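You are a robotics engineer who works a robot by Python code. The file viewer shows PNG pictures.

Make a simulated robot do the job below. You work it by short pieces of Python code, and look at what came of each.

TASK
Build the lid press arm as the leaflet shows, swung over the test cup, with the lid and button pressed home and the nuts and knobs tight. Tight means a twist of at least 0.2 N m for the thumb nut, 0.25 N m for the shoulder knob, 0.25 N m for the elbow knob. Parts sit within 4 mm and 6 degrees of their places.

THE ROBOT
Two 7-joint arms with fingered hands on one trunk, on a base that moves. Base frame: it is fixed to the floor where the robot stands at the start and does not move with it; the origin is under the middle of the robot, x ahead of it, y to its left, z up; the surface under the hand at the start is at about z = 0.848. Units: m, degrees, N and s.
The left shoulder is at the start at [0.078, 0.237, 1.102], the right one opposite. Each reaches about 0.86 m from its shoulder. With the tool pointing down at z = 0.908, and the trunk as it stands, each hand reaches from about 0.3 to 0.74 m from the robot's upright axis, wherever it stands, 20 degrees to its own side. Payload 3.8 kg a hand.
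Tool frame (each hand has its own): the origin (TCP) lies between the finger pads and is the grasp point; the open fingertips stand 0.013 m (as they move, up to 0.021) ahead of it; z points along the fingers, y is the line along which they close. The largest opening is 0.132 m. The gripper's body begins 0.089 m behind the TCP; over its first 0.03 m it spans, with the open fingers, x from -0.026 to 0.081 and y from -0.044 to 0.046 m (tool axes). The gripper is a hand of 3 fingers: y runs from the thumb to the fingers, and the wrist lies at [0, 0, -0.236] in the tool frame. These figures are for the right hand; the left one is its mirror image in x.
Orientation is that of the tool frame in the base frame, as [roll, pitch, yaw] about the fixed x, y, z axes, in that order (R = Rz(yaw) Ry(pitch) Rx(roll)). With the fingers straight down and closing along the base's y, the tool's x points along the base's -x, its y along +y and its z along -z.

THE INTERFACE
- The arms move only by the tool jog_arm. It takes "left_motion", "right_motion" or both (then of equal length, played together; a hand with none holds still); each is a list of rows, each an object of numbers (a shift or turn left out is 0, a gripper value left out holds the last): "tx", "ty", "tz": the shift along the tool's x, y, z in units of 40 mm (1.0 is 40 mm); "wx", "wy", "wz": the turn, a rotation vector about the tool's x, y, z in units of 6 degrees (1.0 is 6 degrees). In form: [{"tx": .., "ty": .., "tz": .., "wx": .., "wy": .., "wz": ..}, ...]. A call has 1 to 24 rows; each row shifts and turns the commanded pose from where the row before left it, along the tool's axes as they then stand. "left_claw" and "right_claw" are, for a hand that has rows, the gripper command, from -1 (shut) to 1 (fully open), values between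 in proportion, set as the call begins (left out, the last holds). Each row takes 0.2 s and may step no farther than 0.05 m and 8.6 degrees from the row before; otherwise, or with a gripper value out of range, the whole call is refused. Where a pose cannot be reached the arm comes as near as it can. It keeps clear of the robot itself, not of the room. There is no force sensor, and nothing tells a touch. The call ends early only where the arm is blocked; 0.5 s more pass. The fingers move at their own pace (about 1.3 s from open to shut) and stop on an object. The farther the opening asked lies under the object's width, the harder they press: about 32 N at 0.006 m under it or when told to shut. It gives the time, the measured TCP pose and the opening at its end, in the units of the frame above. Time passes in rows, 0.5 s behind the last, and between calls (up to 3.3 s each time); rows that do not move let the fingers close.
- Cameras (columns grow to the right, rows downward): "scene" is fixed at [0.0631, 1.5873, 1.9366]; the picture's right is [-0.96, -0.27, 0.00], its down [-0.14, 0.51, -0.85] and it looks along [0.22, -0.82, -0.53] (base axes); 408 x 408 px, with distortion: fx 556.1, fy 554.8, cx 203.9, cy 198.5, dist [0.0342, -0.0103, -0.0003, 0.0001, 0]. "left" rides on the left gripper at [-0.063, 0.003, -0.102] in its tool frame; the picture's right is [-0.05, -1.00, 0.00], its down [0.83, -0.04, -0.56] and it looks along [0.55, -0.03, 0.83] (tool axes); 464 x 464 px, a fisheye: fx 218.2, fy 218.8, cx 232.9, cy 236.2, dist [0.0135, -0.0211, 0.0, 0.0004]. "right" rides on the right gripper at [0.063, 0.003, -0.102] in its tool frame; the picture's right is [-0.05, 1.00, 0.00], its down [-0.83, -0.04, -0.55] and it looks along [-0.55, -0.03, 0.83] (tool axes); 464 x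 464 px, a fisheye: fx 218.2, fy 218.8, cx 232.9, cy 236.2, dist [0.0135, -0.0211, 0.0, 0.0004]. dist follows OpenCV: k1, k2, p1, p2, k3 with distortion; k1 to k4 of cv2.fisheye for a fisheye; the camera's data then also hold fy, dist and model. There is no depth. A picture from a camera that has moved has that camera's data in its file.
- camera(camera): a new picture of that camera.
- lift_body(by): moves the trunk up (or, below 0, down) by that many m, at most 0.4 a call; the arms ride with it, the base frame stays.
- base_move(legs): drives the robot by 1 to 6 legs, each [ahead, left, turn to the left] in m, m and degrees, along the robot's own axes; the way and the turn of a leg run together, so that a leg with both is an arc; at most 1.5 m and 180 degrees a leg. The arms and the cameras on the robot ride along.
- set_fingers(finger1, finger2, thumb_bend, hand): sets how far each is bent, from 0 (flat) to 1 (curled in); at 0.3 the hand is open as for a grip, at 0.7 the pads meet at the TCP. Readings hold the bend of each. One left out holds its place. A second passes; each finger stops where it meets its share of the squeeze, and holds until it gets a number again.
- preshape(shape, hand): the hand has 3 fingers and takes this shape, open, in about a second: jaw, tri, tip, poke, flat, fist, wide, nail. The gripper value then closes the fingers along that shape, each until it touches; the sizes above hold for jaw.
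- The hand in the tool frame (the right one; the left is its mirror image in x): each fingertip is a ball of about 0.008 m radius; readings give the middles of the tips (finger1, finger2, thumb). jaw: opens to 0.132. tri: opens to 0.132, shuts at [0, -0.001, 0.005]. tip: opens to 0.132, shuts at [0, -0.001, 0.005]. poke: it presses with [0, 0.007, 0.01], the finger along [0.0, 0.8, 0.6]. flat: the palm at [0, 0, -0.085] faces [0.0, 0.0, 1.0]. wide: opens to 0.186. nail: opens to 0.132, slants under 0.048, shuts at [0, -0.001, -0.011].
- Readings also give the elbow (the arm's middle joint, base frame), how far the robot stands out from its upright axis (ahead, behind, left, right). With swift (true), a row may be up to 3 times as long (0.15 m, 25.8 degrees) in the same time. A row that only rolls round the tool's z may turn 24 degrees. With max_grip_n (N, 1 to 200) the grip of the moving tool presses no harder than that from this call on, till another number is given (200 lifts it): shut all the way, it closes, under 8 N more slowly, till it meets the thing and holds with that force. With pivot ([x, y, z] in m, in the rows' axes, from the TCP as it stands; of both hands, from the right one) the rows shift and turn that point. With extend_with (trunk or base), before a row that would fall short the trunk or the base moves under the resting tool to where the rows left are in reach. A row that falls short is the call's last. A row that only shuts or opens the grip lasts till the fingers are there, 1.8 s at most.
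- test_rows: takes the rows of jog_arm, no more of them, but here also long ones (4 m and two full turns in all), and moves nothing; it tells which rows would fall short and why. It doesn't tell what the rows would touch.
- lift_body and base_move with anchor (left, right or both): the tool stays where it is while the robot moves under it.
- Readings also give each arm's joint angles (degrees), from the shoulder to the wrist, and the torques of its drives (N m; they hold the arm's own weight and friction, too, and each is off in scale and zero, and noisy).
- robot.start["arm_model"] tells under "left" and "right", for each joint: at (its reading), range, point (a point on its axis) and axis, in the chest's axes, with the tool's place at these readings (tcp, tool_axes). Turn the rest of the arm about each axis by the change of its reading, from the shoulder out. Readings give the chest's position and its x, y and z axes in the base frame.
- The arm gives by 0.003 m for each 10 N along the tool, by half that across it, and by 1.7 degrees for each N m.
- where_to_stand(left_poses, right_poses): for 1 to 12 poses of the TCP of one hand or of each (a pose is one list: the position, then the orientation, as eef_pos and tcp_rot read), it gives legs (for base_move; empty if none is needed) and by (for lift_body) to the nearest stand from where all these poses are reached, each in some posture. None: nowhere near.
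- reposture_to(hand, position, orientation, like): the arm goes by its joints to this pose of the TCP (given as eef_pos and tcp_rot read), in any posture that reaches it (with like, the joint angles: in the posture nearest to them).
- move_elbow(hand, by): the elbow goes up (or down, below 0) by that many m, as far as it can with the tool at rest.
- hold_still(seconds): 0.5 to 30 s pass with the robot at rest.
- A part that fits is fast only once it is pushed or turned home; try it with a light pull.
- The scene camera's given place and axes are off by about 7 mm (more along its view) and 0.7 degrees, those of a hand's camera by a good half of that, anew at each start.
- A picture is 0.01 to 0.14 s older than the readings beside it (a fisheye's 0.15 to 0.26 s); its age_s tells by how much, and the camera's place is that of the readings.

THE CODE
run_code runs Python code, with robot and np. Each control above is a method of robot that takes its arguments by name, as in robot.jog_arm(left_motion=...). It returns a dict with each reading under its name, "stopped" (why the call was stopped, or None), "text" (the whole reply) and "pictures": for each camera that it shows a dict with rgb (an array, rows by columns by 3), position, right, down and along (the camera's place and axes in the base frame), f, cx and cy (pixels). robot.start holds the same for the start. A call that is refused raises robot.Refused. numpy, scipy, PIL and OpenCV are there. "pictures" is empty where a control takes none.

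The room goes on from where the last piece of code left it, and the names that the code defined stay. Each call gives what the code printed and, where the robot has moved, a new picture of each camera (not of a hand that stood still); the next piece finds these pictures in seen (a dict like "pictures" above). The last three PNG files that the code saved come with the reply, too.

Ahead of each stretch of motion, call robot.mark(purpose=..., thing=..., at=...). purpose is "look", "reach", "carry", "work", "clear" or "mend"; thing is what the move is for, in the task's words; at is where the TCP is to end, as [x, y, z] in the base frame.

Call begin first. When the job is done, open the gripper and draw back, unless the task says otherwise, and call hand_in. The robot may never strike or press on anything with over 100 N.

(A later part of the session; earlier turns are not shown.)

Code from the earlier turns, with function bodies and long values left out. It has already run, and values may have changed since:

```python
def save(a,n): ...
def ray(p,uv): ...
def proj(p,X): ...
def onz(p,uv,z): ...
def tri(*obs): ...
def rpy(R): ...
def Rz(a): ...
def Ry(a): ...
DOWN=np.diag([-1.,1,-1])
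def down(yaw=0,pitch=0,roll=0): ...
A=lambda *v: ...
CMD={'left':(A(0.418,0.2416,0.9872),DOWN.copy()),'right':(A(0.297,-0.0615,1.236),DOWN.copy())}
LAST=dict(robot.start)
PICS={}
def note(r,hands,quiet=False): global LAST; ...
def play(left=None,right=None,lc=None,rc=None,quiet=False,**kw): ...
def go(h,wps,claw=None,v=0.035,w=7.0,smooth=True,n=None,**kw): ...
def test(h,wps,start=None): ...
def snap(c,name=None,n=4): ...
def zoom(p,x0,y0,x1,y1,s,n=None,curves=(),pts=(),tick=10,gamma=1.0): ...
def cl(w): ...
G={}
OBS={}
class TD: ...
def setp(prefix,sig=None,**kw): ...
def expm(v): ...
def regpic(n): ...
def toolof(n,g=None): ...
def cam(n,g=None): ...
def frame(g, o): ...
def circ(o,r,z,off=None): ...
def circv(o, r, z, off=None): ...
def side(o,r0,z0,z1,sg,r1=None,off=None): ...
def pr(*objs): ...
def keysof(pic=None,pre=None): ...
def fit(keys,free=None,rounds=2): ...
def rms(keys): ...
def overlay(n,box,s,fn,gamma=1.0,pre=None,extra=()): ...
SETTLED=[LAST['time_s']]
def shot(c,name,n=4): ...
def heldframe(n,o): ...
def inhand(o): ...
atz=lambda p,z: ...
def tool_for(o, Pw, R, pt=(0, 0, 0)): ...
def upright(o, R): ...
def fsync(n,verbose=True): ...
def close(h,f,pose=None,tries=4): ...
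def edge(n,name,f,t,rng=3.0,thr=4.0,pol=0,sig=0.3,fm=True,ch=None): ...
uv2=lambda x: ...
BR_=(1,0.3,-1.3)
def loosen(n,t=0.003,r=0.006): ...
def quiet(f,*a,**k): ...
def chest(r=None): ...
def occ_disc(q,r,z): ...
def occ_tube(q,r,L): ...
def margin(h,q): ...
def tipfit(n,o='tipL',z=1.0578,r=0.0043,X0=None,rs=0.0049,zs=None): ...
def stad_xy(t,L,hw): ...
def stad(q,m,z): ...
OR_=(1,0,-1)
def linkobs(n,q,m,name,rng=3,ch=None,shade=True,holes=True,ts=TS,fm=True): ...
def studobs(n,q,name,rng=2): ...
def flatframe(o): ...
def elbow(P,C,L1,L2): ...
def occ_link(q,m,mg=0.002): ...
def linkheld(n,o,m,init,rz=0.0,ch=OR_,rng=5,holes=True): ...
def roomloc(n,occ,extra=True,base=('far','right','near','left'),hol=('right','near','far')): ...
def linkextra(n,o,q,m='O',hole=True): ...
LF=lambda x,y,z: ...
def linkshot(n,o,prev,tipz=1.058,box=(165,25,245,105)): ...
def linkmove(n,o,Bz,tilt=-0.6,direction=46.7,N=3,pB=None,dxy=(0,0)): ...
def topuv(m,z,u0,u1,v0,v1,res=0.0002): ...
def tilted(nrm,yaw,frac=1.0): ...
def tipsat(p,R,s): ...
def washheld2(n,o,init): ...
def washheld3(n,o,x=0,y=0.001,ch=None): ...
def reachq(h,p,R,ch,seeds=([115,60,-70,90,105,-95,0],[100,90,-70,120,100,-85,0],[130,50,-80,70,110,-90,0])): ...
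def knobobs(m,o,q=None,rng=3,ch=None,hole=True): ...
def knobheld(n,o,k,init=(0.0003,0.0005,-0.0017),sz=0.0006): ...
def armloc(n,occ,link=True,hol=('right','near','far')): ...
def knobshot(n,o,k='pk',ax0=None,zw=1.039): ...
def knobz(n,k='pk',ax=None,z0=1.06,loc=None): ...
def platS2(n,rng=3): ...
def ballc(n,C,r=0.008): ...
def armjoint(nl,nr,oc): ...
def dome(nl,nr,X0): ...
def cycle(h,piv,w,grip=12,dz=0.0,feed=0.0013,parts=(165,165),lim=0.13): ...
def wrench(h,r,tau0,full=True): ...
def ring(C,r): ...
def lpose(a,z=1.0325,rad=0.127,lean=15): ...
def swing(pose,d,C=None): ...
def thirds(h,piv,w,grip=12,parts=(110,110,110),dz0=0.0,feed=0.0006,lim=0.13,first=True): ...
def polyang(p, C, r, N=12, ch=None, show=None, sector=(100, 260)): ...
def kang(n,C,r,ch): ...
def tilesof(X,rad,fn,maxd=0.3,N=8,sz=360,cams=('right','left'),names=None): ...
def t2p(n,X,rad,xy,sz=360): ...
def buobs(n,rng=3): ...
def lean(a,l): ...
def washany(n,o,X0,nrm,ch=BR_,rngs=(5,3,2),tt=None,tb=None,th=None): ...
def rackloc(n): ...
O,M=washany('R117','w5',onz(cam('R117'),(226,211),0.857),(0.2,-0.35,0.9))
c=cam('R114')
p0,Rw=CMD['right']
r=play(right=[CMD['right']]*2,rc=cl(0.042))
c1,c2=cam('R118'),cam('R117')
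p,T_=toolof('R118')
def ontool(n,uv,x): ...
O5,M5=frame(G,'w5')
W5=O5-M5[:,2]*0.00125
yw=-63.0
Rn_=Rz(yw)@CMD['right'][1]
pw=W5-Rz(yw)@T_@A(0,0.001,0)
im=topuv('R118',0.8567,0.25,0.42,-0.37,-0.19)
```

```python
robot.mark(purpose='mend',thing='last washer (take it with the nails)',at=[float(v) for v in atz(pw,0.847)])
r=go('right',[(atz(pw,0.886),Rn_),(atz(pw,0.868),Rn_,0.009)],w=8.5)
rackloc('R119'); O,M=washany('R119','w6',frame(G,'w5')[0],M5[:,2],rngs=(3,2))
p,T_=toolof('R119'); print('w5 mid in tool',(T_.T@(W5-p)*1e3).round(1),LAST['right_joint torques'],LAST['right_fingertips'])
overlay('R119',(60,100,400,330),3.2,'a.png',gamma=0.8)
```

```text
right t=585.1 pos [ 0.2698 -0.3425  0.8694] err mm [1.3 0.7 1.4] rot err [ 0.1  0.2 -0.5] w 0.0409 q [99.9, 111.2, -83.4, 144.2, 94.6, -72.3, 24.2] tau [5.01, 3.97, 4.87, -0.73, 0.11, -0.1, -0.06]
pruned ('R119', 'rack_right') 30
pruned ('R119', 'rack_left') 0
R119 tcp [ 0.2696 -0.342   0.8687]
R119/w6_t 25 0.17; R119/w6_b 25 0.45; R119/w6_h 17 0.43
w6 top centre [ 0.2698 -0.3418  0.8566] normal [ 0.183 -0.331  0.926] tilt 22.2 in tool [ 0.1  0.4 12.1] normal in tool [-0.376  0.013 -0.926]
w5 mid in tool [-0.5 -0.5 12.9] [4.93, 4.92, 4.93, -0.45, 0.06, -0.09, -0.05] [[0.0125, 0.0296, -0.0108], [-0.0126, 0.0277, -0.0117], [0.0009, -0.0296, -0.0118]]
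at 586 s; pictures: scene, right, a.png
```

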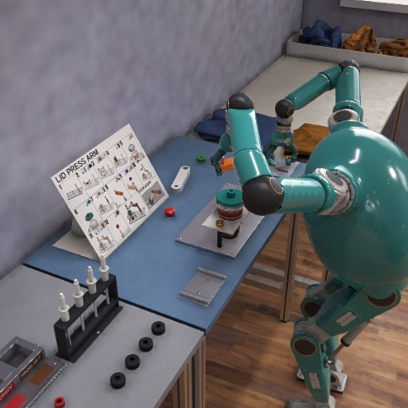

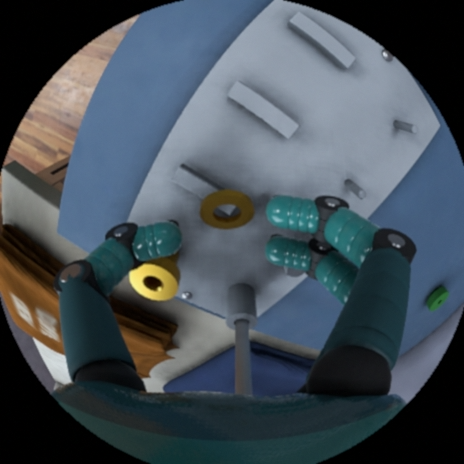

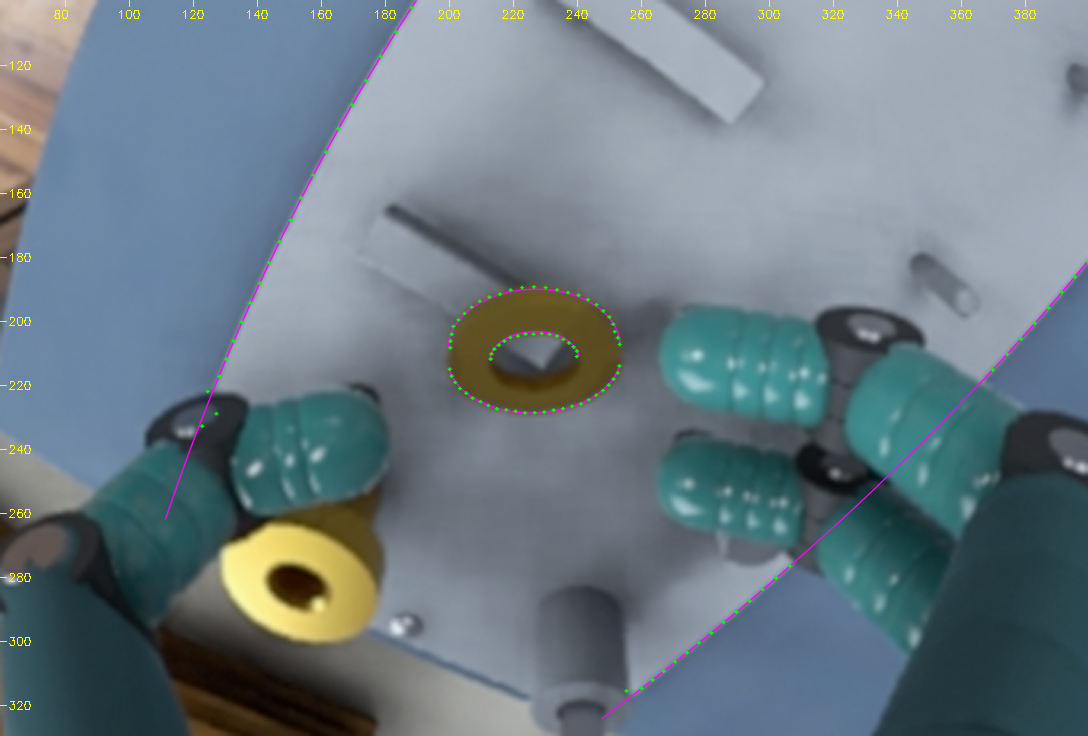

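```python
p0,Rw=CMD['right']
r=play(right=[(p0-A(0,0,d),Rw) for d in (0.008,0.015,0.020,0.0225)])
rackloc('R120'); O,M=washany('R120','w6',frame(G,'w6')[0],M[:,2],rngs=(3,2))
print(LAST['right_joint torques'],LAST['right_fingertips'],CMD['right'][0].round(4))
overlay('R120',(100,150,360,320),4,'a.png',gamma=0.8,pre='w6')
```

```text
right t=586.7 pos [ 0.271  -0.3415  0.8466] err mm [2.5 1.7 1.1] rot err [ 0.1  0.2 -0.5] w 0.0409 q [96.7, 109.4, -85.2, 144.0, 89.9, -69.3, 25.8] tau [4.74, 5.0, 4.91, -0.18, 0.02, -0.05, -0.01]
pruned ('R120', 'rack_left') 0
R120 tcp [ 0.2701 -0.341   0.8463]
R120/w6_t 25 0.22; R120/w6_b 25 0.60; R120/w6_h 17 0.62
w6 top centre [ 0.27   -0.3406  0.8575] normal [ 0.199 -0.329  0.923] tilt 22.6 in tool [  0.5   0.  -11.2] normal in tool [-0.38   0.025 -0.925]
[5.34, 5.39, 4.89, -0.13, 0.06, -0.06, -0.03] [[0.0125, 0.0296, -0.0108], [-0.0126, 0.0277, -0.0117], [0.0009, -0.0296, -0.0118]] [ 0.2685 -0.3432  0.8455]
at 587 s; pictures: scene, right, a.png
```

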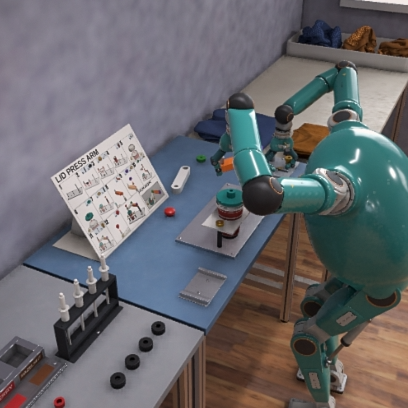

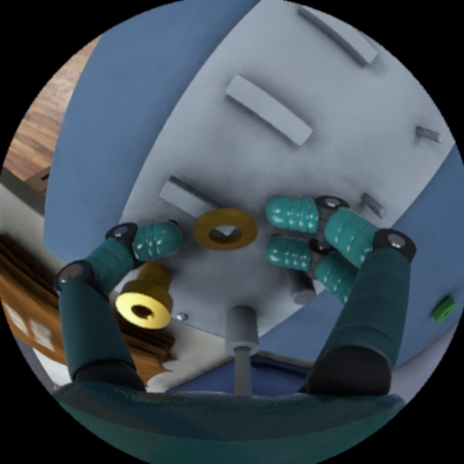

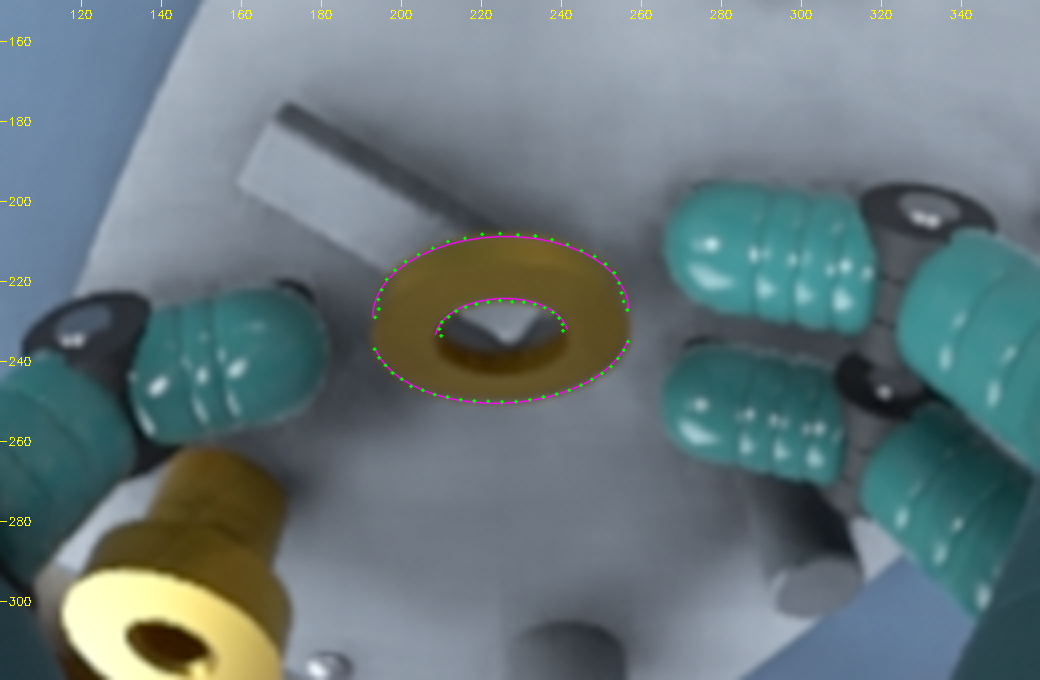

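```python
p0,Rw=CMD['right']; p1=p0-A(0,0,0.0017)
r=close('right',5,pose=(p1,Rw),tries=6)
rackloc('R121'); zoom(PICS['R121'],140,170,320,300,6,'a.png',gamma=0.8)
```

```text
right t=588.9 pos [ 0.2702 -0.3422  0.8446] err mm [1.7 1.  0.8] rot err [ 0.2  0.1 -0.5] w 0.0238 q [96.5, 109.3, -85.3, 144.0, 89.7, -69.1, 25.9] tau [4.79, 5.41, 4.8, -0.08, 0.09, -0.08, -0.01]
tips [[0.0123, 0.0187, -0.0109], [-0.0125, 0.0186, -0.0112], [-0.0011, -0.0221, -0.0125]]
pruned ('R121', 'rack_right') 33
pruned ('R121', 'rack_left') 0
R121 tcp [ 0.2703 -0.3402  0.8448]
at 589 s; pictures: scene, right, a.png
```

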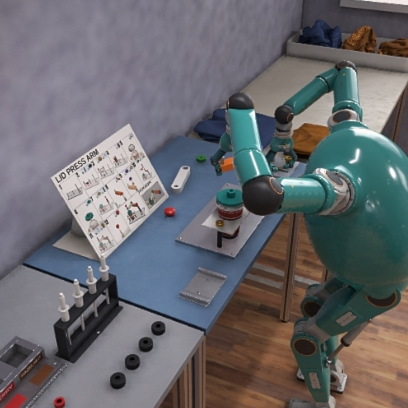

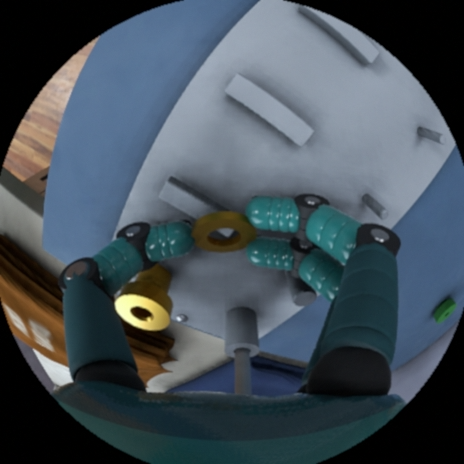

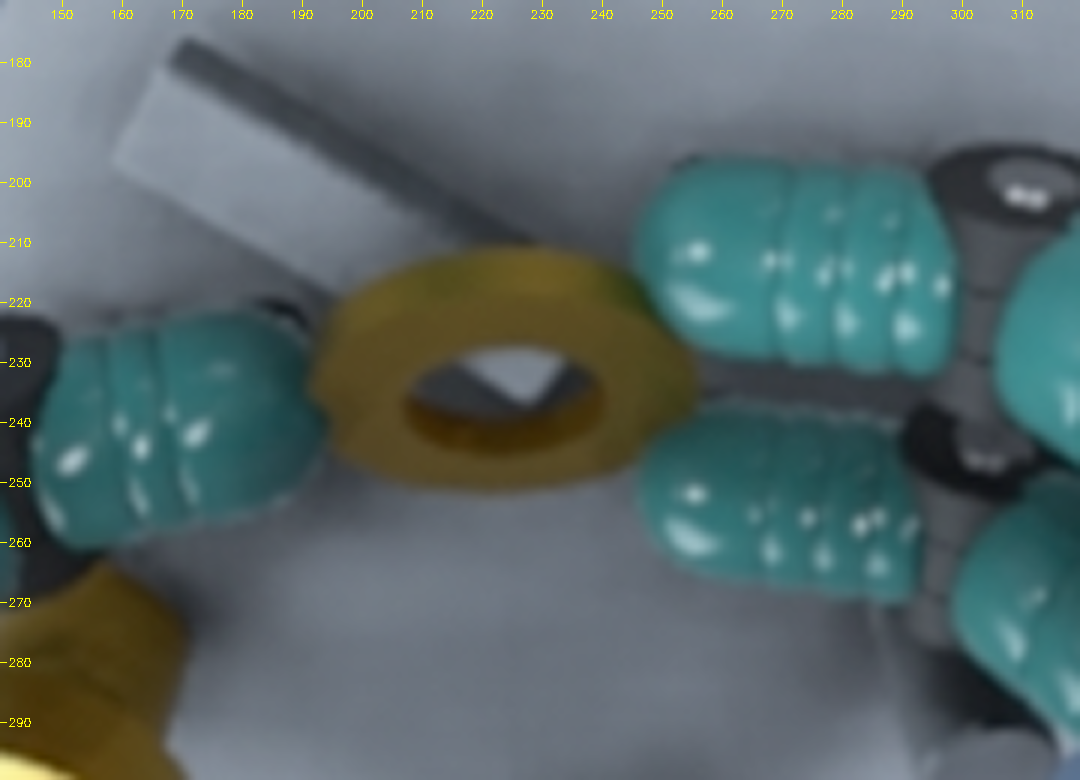

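```python
p0,Rw=CMD['right']
robot.mark(purpose='carry',thing='last washer',at=[float(v) for v in p0+A(0,0,0.05)])
r=play(right=[(p0+A(0,0,d),Rw) for d in (0.004,0.011,0.019,0.028,0.038)])
rackloc('R122'); p,T_=toolof('R122'); O,M=washany('R122','w6',p+T_@A(0.0,-0.0005,-0.012),T_@A(-0.42,0.02,-0.9),rngs=(3,2),tt=np.arange(125,236,7.),tb=np.arange(-45,46,7.))
print(LAST['right_fingertips']); overlay('R122',(140,170,320,300),6,'a.png',gamma=0.8,pre='w6')
```

```text
right t=590.3 pos [ 0.2707 -0.3422  0.881 ] err mm [ 2.2  1.  -0.8] rot err [ 0.2  0.1 -0.5] w 0.0228 q [100.4, 112.2, -80.8, 144.1, 97.3, -74.1, 23.2] tau [4.82, 3.8, 5.01, -1.15, 0.12, -0.12, 0.01]
R122 tcp [ 0.2699 -0.3441  0.8817]
R122/w6_t 16 0.31; R122/w6_b 12 0.51; R122/w6_h 11 0.42
w6 top centre [ 0.2684 -0.3396  0.9004] normal [ 0.311 -0.532  0.788] tilt 38.0 in tool [  4.7   0.6 -18.8] normal in tool [-0.613  0.038 -0.789]
[[0.0123, 0.0187, -0.0109], [-0.0115, 0.0177, -0.0112], [-0.0011, -0.0221, -0.0125]]
at 591 s; pictures: scene, right, a.png
```

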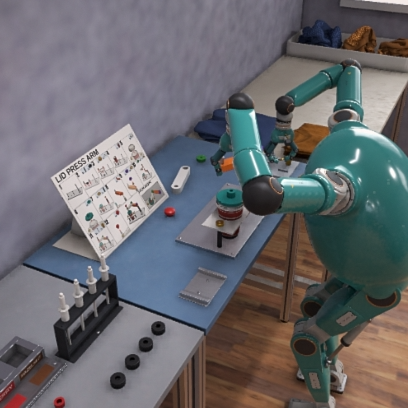

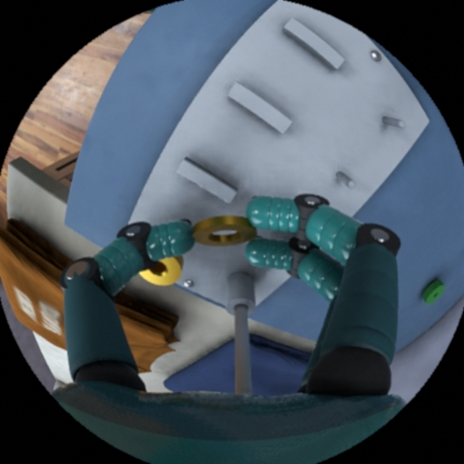

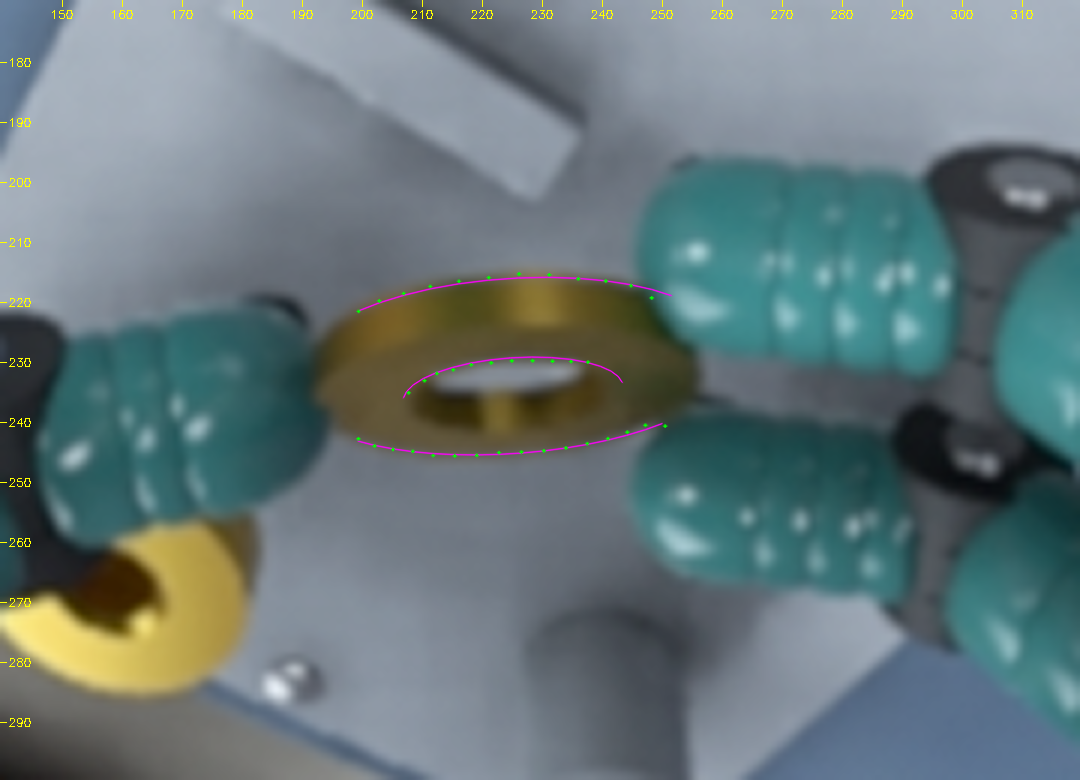

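```python
r=robot.hold_still(seconds=1.0); note(r,[],True); SETTLED[0]=r['time_s']; snap('right','R123'); regpic('R123')
print(LAST['right_fingertips'])
save(np.vstack([zoom(PICS[n],170,195,290,275,8,None,gamma=0.7) for n in ('R122','R123')]),'a.png')
p0,Rw=CMD['right']; B2=A(0.2641,-0.2814,0.0); R2_=Rz(63-14)@Rw
test('right',[(atz(B2,0.88),R2_),(atz(B2,0.845),R2_)])
print(LAST['trunk travel left (down, up)'],LAST['chest position'])
```

```text
[[0.0123, 0.0187, -0.0109], [-0.0115, 0.0177, -0.0112], [-0.0011, -0.0221, -0.0125]]
every row is in reach
right fingertips at the last pose, as now bent (base frame): [[0.259, -0.258, 0.858], [0.282, -0.265, 0.858], [0.26, -0.302, 0.858]]
[-0.399, 0.082] [0.0222, 0.0039, 1.0997]
at 592 s; pictures: scene, a.png
```

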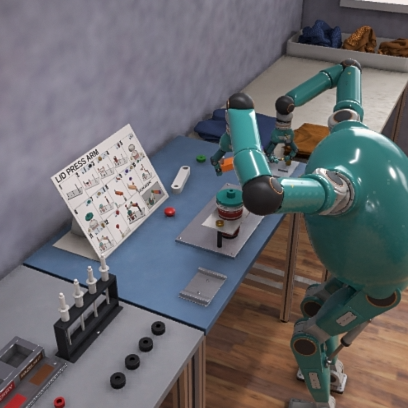

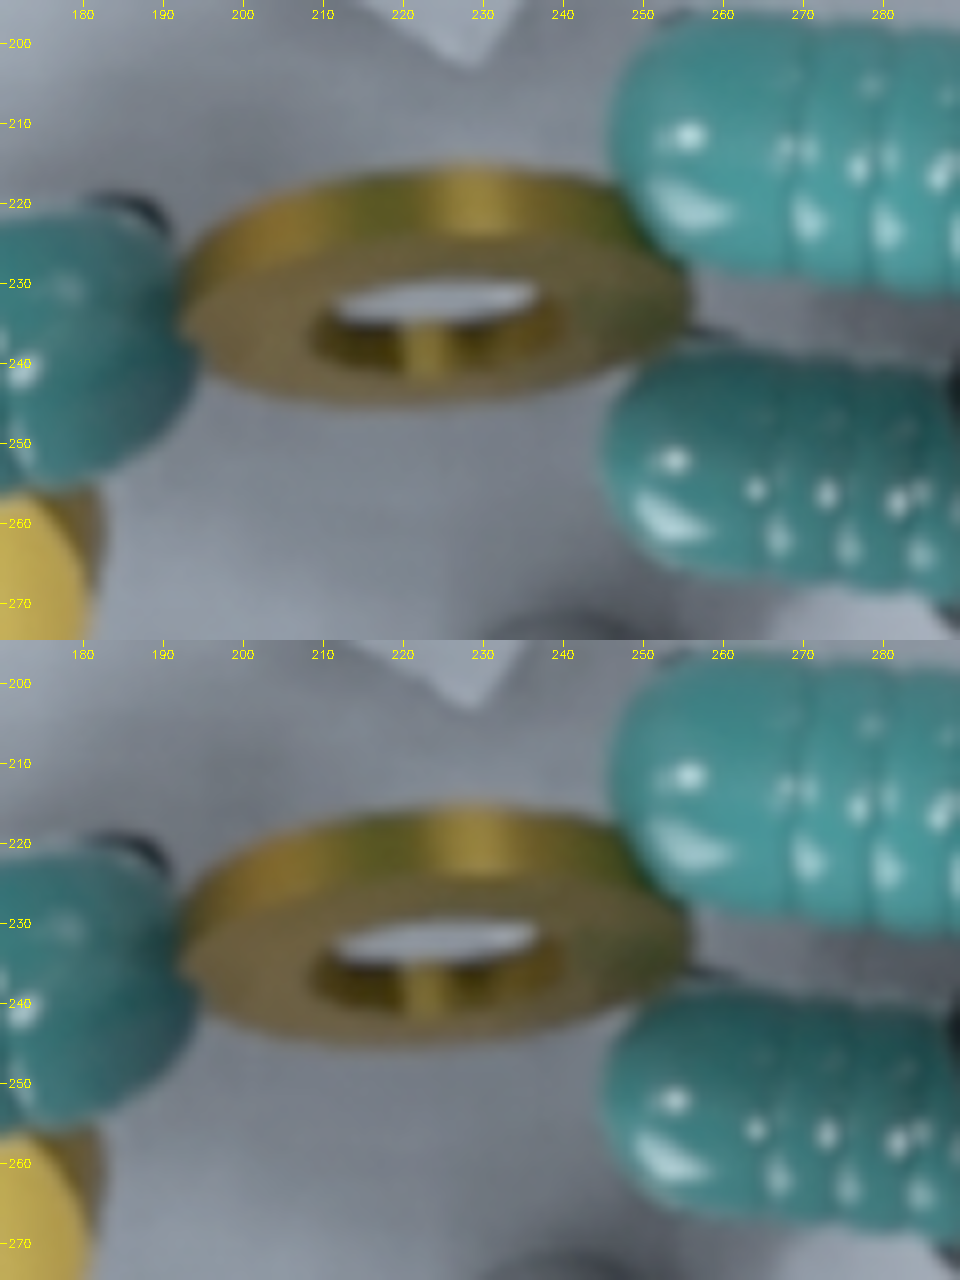

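```python
def washsteep(n,o,init=None,ch=BR_):
    for k in keysof(n,o+'_'): del OBS[k]
    i=init or dict(x=0.001,y=-0.0003,z=-0.0135,rx=0.03,ry=0.68)
    if isinstance(i,str): i={k:G[i+'.'+k] for k in ('x','y','z','rx','ry')}
    setp(o,x=(i['x'],0.002),y=(i['y'],0.002),z=(i['z'],0.002),rx=(i['rx'],0.15),ry=(i['ry'],0.15),r=(0.0158,0.00005),ri=(0.0083,0.0003),h=(0.0035,0.0007)); q=heldframe(n,o)
    for r_ in (4,2,1.5):
        edge(n,o+'_t',circv(q,o+'.r',-0.0001),np.arange(135,226,7.),rng=r_,ch=ch,fm=False)
        edge(n,o+'_b',circv(q,o+'.r',lambda g:-g[o+'.h']),np.arange(-56,57,7.),rng=r_,ch=ch,fm=False)
        edge(n,o+'_n',circv(q,o+'.r',0),np.arange(-49,50,7.),rng=min(r_,2),fm=False,sig=0.5,thr=3)
        edge(n,o+'_h',circv(q,o+'.ri',0),np.arange(-40,41,10.),rng=r_,ch=ch,fm=False)
        edge(n,o+'_g',circv(q,o+'.ri',lambda g:-g[o+'.h']),np.arange(140,221,10.),rng=r_,ch=ch,fm=False)
        edge(n,o+'_k',circv(q,o+'.ri',0),np.arange(100,261,10.),rng=min(r_,2),fm=False,sig=0.5,thr=3)
        for sg in (1,-1): edge(n,o+'_s%d'%sg,side(q,o+'.r',lambda g:-g[o+'.h'],0,sg),np.linspace(0.1,0.9,4),rng=r_,ch=(1,-0.5,-0.5),fm=False,sig=0.3)
        fit(keysof(n,o+'_'),free=[o+'.'],rounds=2)
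    rms(keysof(n,o+'_')); pr(o); return q
p,T_=toolof('R122'); nt=T_.T@frame(G,'w6')[1][:,2]; print(nt, expm([0.03,0.68,0])@DOWN[:,2])
q=washsteep('R123','hw123'); t_,M_=inhand('hw123'); print('normal',M_[:,2].round(3),'tips in washer frame',[(M_.T@(A(*t)-t_)*1e3).round(1) for t in LAST['right_fingertips']])
overlay('R123',(170,195,290,275),8,'a.png',gamma=0.7,pre='hw123')
```

```text
[-0.6133  0.0377 -0.789 ] [-0.6287  0.0277 -0.7772]
R123/hw123_t 13 0.13; R123/hw123_b 16 0.34; R123/hw123_n 10 0.45; R123/hw123_h 9 0.22; R123/hw123_g 9 0.44; R123/hw123_k 15 0.44; R123/hw123_s1 4 0.27; R123/hw123_s-1 3 0.25
hw123 x=-1.0(0.3) y=-0.5(0.1) z=-10.4(0.5) rx=41.9(4.4) ry=638.0(3.3) r=15.8(0.0) ri=8.5(0.1) h=3.6(0.1)
normal [-0.595  0.039 -0.802] tips in washer frame [array([-11.2,  19.4,  -6.8]), array([ 7.7, 18. ,  7.6]), array([ -0.9, -21.6,   0.9])]
at 592 s; pictures: a.png
```

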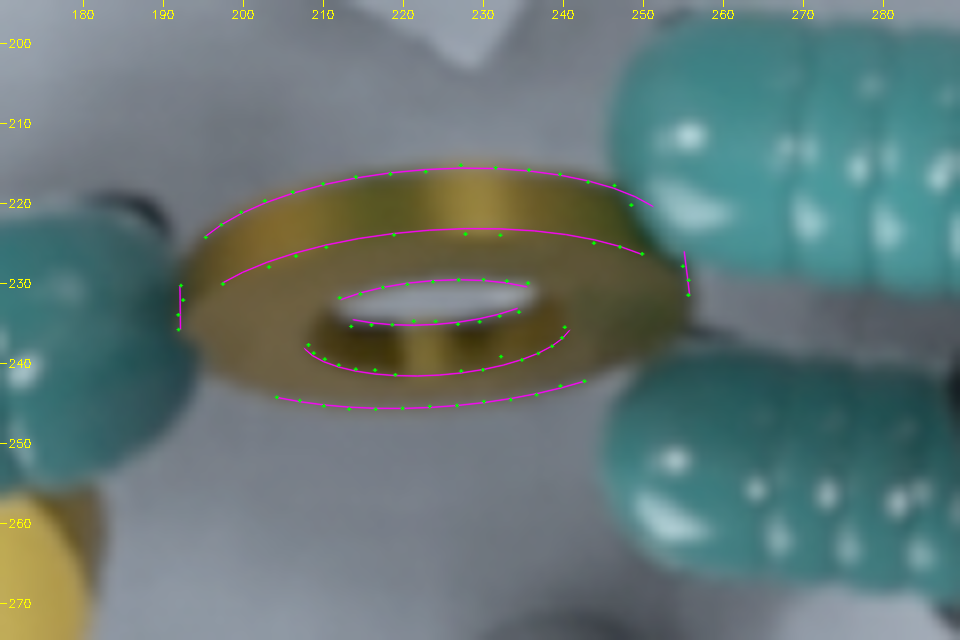

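```python
shot('left','L124')
setp('st',x=(0.4244,0.002),y=(0.0077,0.002),z0=(1.038,0.002),zs=(1.063,0.003),rs=(0.0078,0.0002),zc=(1.0645,0.003),rc=(0.0063,0.001),zt=(1.084,0.003),rt=(0.004,0.0003))
def stobs(n,rng=3,base=True):
    oc=PICS[n].get('occ',[]); PICS[n]['occ']=[]
    if base: edge(n,'st_b',circv('st','st.rs','st.z0'),np.arange(-60,61,10.),rng=rng,fm=False,sig=0.6)
    edge(n,'st_sh',circv('st','st.rs','st.zs'),np.arange(-60,61,10.),rng=rng,fm=False,sig=0.5)
    edge(n,'st_t',circv('st','st.rt',lambda g:g['st.zt']-0.0005),np.arange(110,251,10.),rng=rng,fm=False)
    for sg in (1,-1):
        edge(n,'st_s%d'%sg,side('st','st.rs',lambda g:g['st.zs']-0.014,lambda g:g['st.zs']-0.001,sg),np.linspace(0,1,8),rng=rng,fm=False)
        edge(n,'st_u%d'%sg,side('st','st.rt',lambda g:g['st.zt']-0.012,lambda g:g['st.zt']-0.002,sg),np.linspace(0,1,6),rng=rng,fm=False)
    PICS[n]['occ']=oc
quiet(roomloc,'L124',[occ_link('olS','O'),occ_tube('post@',0.019,0.2),occ_disc('platS',0.05,0.997),occ_disc('cupS',0.049,0.976)],hol=('left','far','near')); rms(keysof('L124')); pr('pL124')
for r_ in (4,2):
    stobs('L113',r_); stobs('L124',min(r_,2.5),base=False); ks=[k for k in OBS if k[1].startswith('st_')]; fit(ks,free=['st.'],rounds=2)
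rms(ks); pr('st')
a=overlay('L113',(195,190,275,310),6,None,pre='st_'); b=overlay('L124',(195,255,243,315),12,None,pre='st_'); save(np.hstack([a,b]),'a.png')
t_,M_=inhand('hw123')
def washpose(dirn,P):
    Rn=upright('hw123',down(dirn-180)); return tool_for('hw123',P,Rn),Rn
q0=np.array(LAST['right_joint angles'])
for d in (206,225,245,270):
    P,Rn=washpose(d,A(0.4244,0.0077,1.07)); q=reachq('right',P,Rn,chest()); print(d,P.round(3),rpy(Rn).round(0),None if q is None else (q.round(0),round(margin('right',q))))
```

```text
L124/base_far 58 0.11; L124/base_right 10 0.44; L124/base_near 52 0.30; L124/base_left 60 0.14; L124/holS_left 38 0.52; L124/holS_far 17 0.11; L124/holS_near 43 0.40; L124/wl_t 30 0.22; L124/wl_b 26 0.31; L124/wl_n 17 0.18; L124/wl_h 24 0.45; L124/wl_g 20 0.36
pL124 tx=-1.0(0.2) ty=2.1(0.2) tz=1.3(0.3) rx=-0.3(0.8) ry=0.1(1.0) rz=1.0(0.6)
L113/st_b 11 0.25; L113/st_sh 12 0.92; L113/st_t 13 0.93; L113/st_s1 6 0.23; L113/st_u1 4 0.84; L113/st_s-1 7 0.25; L113/st_u-1 4 0.19; L124/st_sh 11 1.36; L124/st_t 0 0.00; L124/st_s1 8 0.72; L124/st_u1 6 0.14; L124/st_s-1 8 1.07; L124/st_u-1 4 0.98
st x=424.1(0.1) y=7.1(0.1) z0=1036.6(0.2) zs=1065.5(0.1) rs=8.0(0.0) zc=1064.5(0.0) rc=6.3(0.0) zt=1086.0(0.1) rt=3.6(0.0)
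206 [0.429 0.011 1.061] [ 177.   37. -155.] (array([125.,  51., -64., 125.,  80., -82., -15.]), 19)
225 [0.428 0.012 1.061] [ 177.   37. -136.] (array([120.,  56., -61., 123.,  87., -72., -40.]), 21)
245 [0.426 0.013 1.061] [ 177.   37. -116.] (array([116.,  58., -59., 117.,  99., -67., -70.]), 27)
270 [0.423 0.013 1.061] [177.  37. -91.] (array([ 111.,   54.,  -55.,  105.,  114.,  -73., -106.]), 39)
at 592 s; pictures: a.png
```

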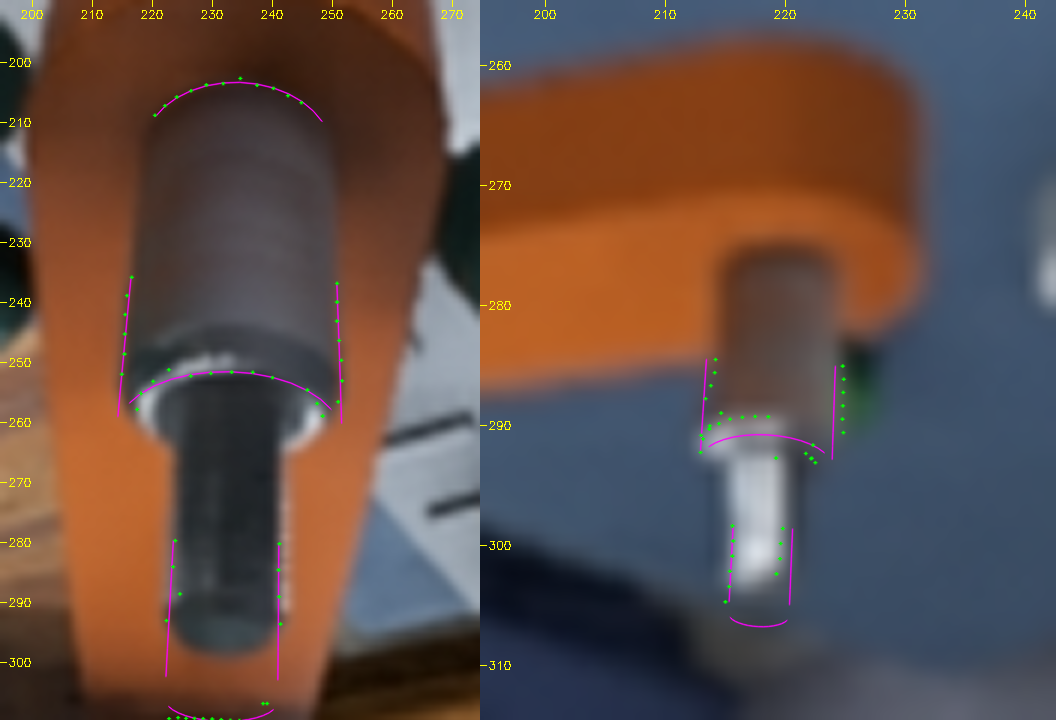

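```python
for k in [k for k in OBS if k[1].startswith('st_')]: del OBS[k]
def zat(n,C,rad,row,near=True):
    c=cam(n); d=c['position'][:2]-C[:2]; d/=np.linalg.norm(d); zs=np.arange(1.02,1.10,0.0001); X=np.c_[np.tile(C[:2]+d*rad*(1 if near else -1),(len(zs),1)),zs]
    return zs[np.abs(proj(c,X)[:,1]-row).argmin()]
EL=A(0.4244,0.0075,0)
print('L113 base',zat('L113',EL,0.0078,203.2),'chamfer start',zat('L113',EL,0.0078,243.5),'flat',zat('L113',EL,0.0065,249.8),'top far',zat('L113',EL,0.0034,299,False),'top near',zat('L113',EL,0.0034,290.5))
print('L124 base',zat('L124',EL,0.0078,274.8),'flat',zat('L124',EL,0.0065,289.3),'top far',zat('L124',EL,0.0034,305.5,False), proj(cam('L124'),atz(EL,1.055)), 'seen centre 218.6')
```

```text
L113 base 1.0368999999999982 chamfer start 1.0616999999999954 flat 1.0638999999999952 top far 1.0810999999999933 top near 1.0805999999999933
L124 base 1.038799999999998 flat 1.0624999999999953 top far 1.083699999999993 [218.9259 286.8047] seen centre 218.6
at 592 s; pictures: none, as the robot has not moved
```

```python
fsync('R122'); p0,R0=CMD['right']; offR=toolof('R122')[1].T@R0
PH_,RH=washpose(230,atz(EL,1.094)); RH=RH@offR
def leanR(d,l): return Rz(d)@Ry(l)@Rz(-d)@down(d-180)@offR
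wR=[(A(0.285,-0.305,0.96),leanR(145,0)),(A(0.365,-0.20,1.075),leanR(190,12)),(A(0.42,-0.07,1.108),leanR(222,30)),(PH_+A(0,0,0.012),RH,0.025),(PH_,RH,0.008)]
rr=test('right',wR+[(PH_-A(0,0,0.05),RH)])
if 'every row is in reach' in rr['text']:
    robot.mark(purpose='carry',thing='last washer',at=[float(v) for v in PH_])
    r=go('right',wR,v=0.032,w=8)
    shot('right','R125'); shot('left','L125')
    zoom(PICS['R125'],150,150,310,290,6,'a.png',gamma=0.8); zoom(PICS['L125'],150,240,290,350,7,'b.png',gamma=0.8); print(LAST['right_fingertips'])
```

```text
sync R122 true-cmd [ 1.42 -0.93 -0.15] [ 0.08  0.13 -0.33]
every row is in reach
right fingertips at the last pose, as now bent (base frame): [[0.406, 0.012, 1.04], [0.419, 0.026, 1.054], [0.444, -0.008, 1.046]]
right t=596.1 pos [0.4314 0.011  1.0871] err mm [ 4.3 -1.2  2. ] rot err [ 0.2  0.1 -0.3] w 0.0225 q [114.7, 53.1, -49.5, 119.0, 89.4, -79.4, -49.3] tau [13.36, 3.64, 6.32, -1.93, -0.31, 0.29, 0.02]
[[0.0123, 0.0187, -0.0109], [-0.0115, 0.0177, -0.0112], [-0.0011, -0.0221, -0.0125]]
at 597 s; pictures: scene, right, a.png, b.png
```

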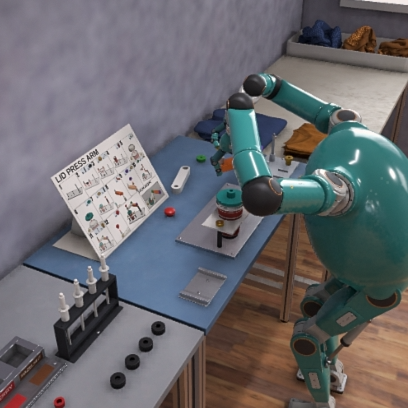

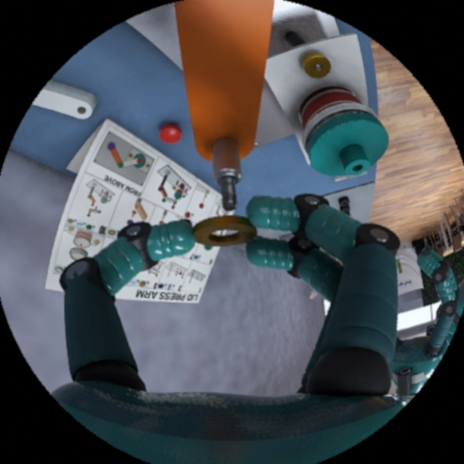

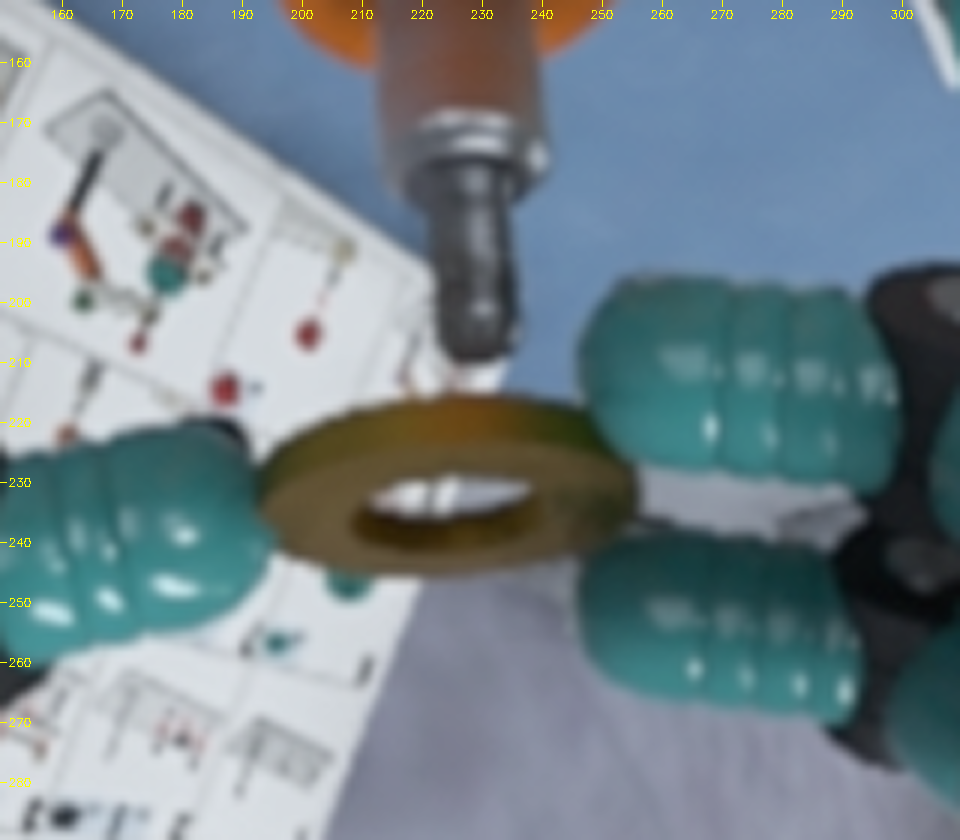

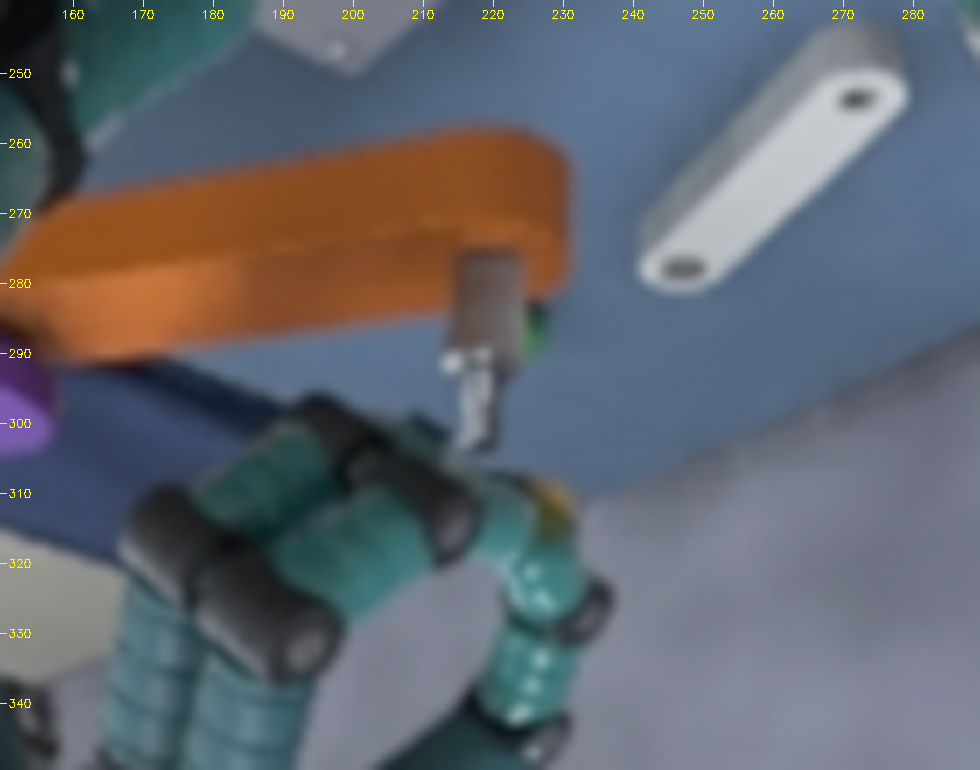

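```python
pr('olS'); OLS={k:G[k] for k in G if k.startswith('olS.')}
def studloc(n,occ=[],rngs=(6,3,1.6),link=True,plat=True,wl=True):
    loosen(n); PICS[n]['occ']=occ
    for r_ in rngs:
        PICS[n]['occ']=occ
        if link: linkobs(n,'olS','O','olS',rng=r_,ch=OR_,holes=False,shade=False)
        if wl: linkobs(n,'wl','Wh','wl',rng=min(r_,3),shade=False)
        for sg in (1,-1):
            edge(n,'st_s%d'%sg,side('st','st.rs',1.048,1.060,sg),np.linspace(0,1,8),rng=r_,fm=False)
            edge(n,'st_u%d'%sg,side('st','st.rt',1.068,1.079,sg),np.linspace(0,1,6),rng=min(r_,3),fm=False,sig=0.5)
        if plat: platS2(n,min(r_,3))
        fit([k for k in keysof(n) if k[1].startswith(('olS','wl_','st_','platS'))],free=['p'+n+'.'],rounds=2)
    rms([k for k in keysof(n) if k[1].startswith(('olS','wl_','st_','platS'))]); pr('p'+n)
setp('st',x=0.4244,y=0.0076,rs=0.0078,rt=0.0039); G['platS.dz']=0.149
studloc('R125'); q=washsteep('R125','hw125','hw123')
O,M=frame(G,q); print('washer top centre',O.round(4),'off',((O-EL)*1e3).round(1)[:2],'along/across',(Rz(-50)@(O-EL)*1e3).round(1)[:2],'tilt',np.degrees(M[:2,2]).round(1),'true-cmd',((toolof('R125')[0]-CMD['right'][0])*1e3).round(1))
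overlay('R125',(20,0,400,290),2.8,'a.png',gamma=0.8)
PICS['L125']['R']=PICS['L124']['R']; 
for k in ('tx','ty','tz','rx','ry','rz'): G['pL125.'+k]=G['pL124.'+k]
t=np.linspace(0,360,60); cv_=[proj(cam('L125'),circ(q,0.0158,z)(G,None,t)) for z in (0,-0.0036)]+[proj(cam('L125'),ring(atz(EL,z),r_)) for z,r_ in ((1.038,0.0078),(1.0617,0.0078),(1.082,0.0039))]
zoom(PICS['L125'],195,265,250,330,14,'b.png',cv_,gamma=0.8)
```

```text
olS x=328.1(0.2) y=-95.0(0.2) z=1038.0(0.4) a=817.6(2.2) rx=5.2(2.6) ry=5.6(3.1)
R125/olS_t 28 0.34; R125/wl_t 16 0.14; R125/wl_b 12 0.38; R125/wl_h 24 0.30; R125/wl_g 0 0.00; R125/st_s1 8 0.22; R125/st_u1 5 0.36; R125/st_s-1 8 0.14; R125/st_u-1 5 0.59; R125/platS_h 24 0.85; R125/platS_ht 12 0.41; R125/platS_hb 12 1.00; R125/platS_o 17 0.50
pR125 tx=0.4(0.1) ty=-2.4(0.2) tz=-1.7(0.1) rx=0.2(0.9) ry=-2.1(0.7) rz=-1.0(0.6)
R125/hw125_t 13 0.21; R125/hw125_b 16 0.28; R125/hw125_n 14 0.35; R125/hw125_h 9 0.18; R125/hw125_g 9 0.37; R125/hw125_k 16 0.30; R125/hw125_s1 4 0.22; R125/hw125_s-1 4 0.57
hw125 x=-1.5(0.3) y=-0.4(0.1) z=-9.7(0.5) rx=56.5(4.4) ry=622.2(3.4) r=15.8(0.0) ri=8.7(0.1) h=3.3(0.1)
washer top centre [0.4292 0.0076 1.0965] off [4.8 0.1] along/across [ 3.2 -3.6] tilt [-1.6 -0.5] true-cmd [ 4.5 -0.6  2.9]
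at 597 s; pictures: a.png, b.png
```

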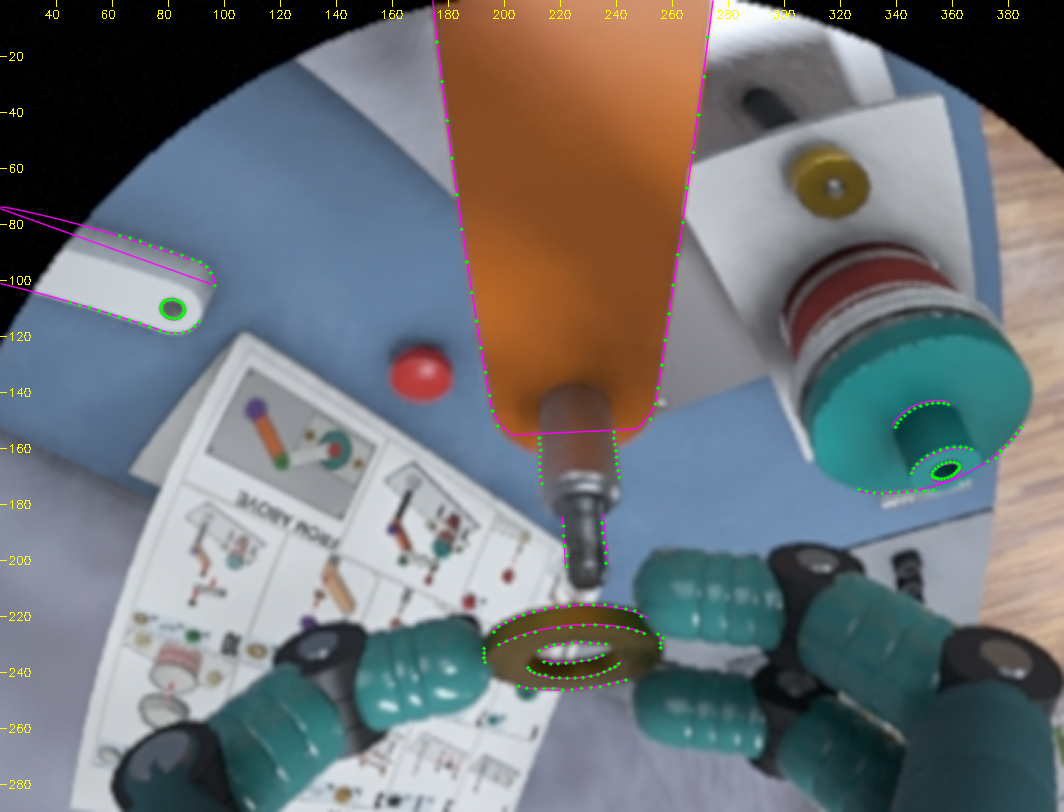

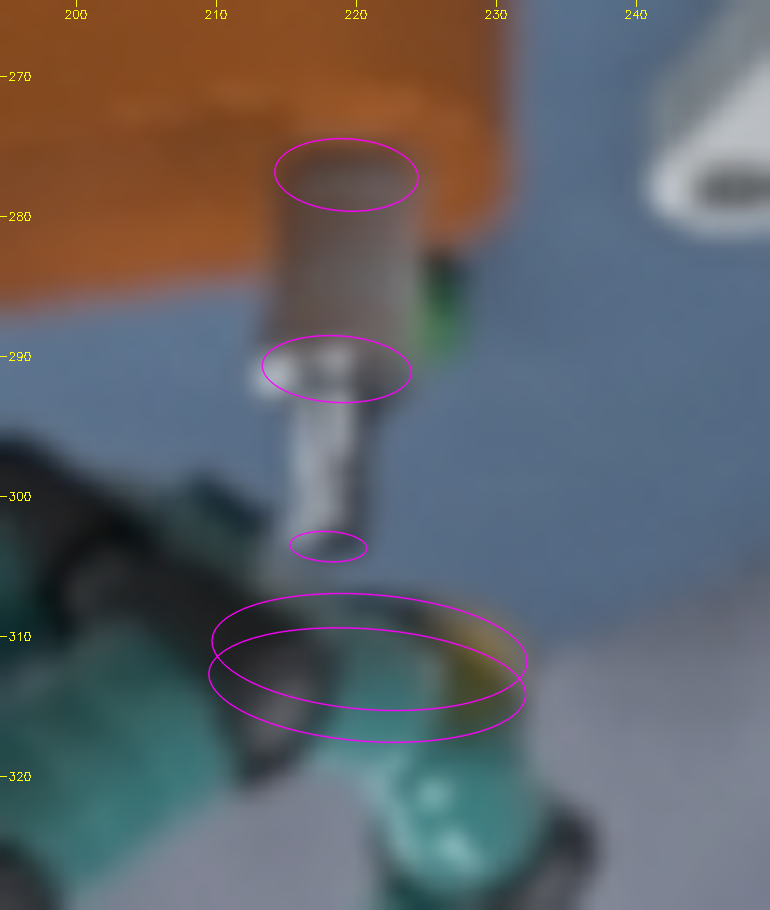

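```python
p0,R0=CMD['right']; d=A(-0.0042,0.0005,0)
poses=[(p0+d*0.7+A(0,0,-0.002),R0),(p0+d+A(0,0,-0.006),R0),(p0+d+A(0,0,-0.013),R0),(p0+d+A(0,0,-0.020),R0),(p0+d+A(0,0,-0.024),R0)]
robot.mark(purpose='carry',thing='last washer (onto the elbow stud)',at=[float(v) for v in poses[-1][0]])
r=play(right=poses)
def washcheck(n,prev,nl):
    shot('right',n); o='hw'+n[1:]; q=quiet(washsteep,n,o,prev); pr(o)
    quiet(studloc,n,[occ_disc(q,0.0175,0),occ_disc(q,0.0175,-0.0036)],(4,2,1.6)); rms([k for k in keysof(n) if k[1].startswith(('olS','st_'))])
    O,M=frame(G,q); print('washer top centre',O.round(4),'off',((O-EL)*1e3).round(1)[:2],'along/across',(Rz(-50)@(O-EL)*1e3).round(1)[:2],'tilt',np.degrees(M[:2,2]).round(1),LAST['right_joint torques'])
    overlay(n,(170,150,290,275),8,'a.png',gamma=0.8)
    shot('left',nl); PICS[nl]['R']=PICS['L124']['R']; PICS[nl]['position']=PICS['L124']['position']
    for k in ('tx','ty','tz','rx','ry','rz'): G['p'+nl+'.'+k]=G['pL124.'+k]
    t=np.linspace(0,360,60); cv_=[proj(cam(nl),circ(q,0.0158,z)(G,None,t)) for z in (0,-0.0036)]+[proj(cam(nl),ring(atz(EL,z),r_)) for z,r_ in ((1.038,0.0078),(1.0617,0.0078),(1.082,0.0039))]
    save(np.hstack([zoom(PICS[nl],198,265,243,320,13,None,cv_,gamma=0.8),zoom(PICS[nl],198,265,243,320,13,None,gamma=0.8)]),'b.png'); return O,M
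O,M=washcheck('R126','hw123','L126')
```

```text
right t=598.1 pos [0.4261 0.0139 1.0635] err mm [3.2 1.2 2.4] rot err [ 0.2  0.1 -0.3] w 0.0204 q [112.2, 53.2, -50.7, 122.1, 86.4, -77.9, -47.6] tau [12.66, 4.14, 6.2, -1.32, -0.37, 0.43, -0.06]
hw126 x=0.8(0.3) y=0.9(0.1) z=-11.7(0.5) rx=-23.5(6.3) ry=737.3(4.1) r=15.8(0.0) ri=9.0(0.2) h=5.0(0.1)
R126/olS_t 3 0.25; R126/st_s1 5 0.79; R126/st_u1 2 0.57; R126/st_s-1 0 0.00; R126/st_u-1 3 0.68
washer top centre [0.4208 0.0083 1.0722] off [-3.6  0.8] along/across [-1.7  3.3] tilt [5.6 2. ] [12.91, 4.35, 6.26, -1.63, -0.3, 0.37, -0.04]
at 599 s; pictures: scene, right, a.png, b.png
```

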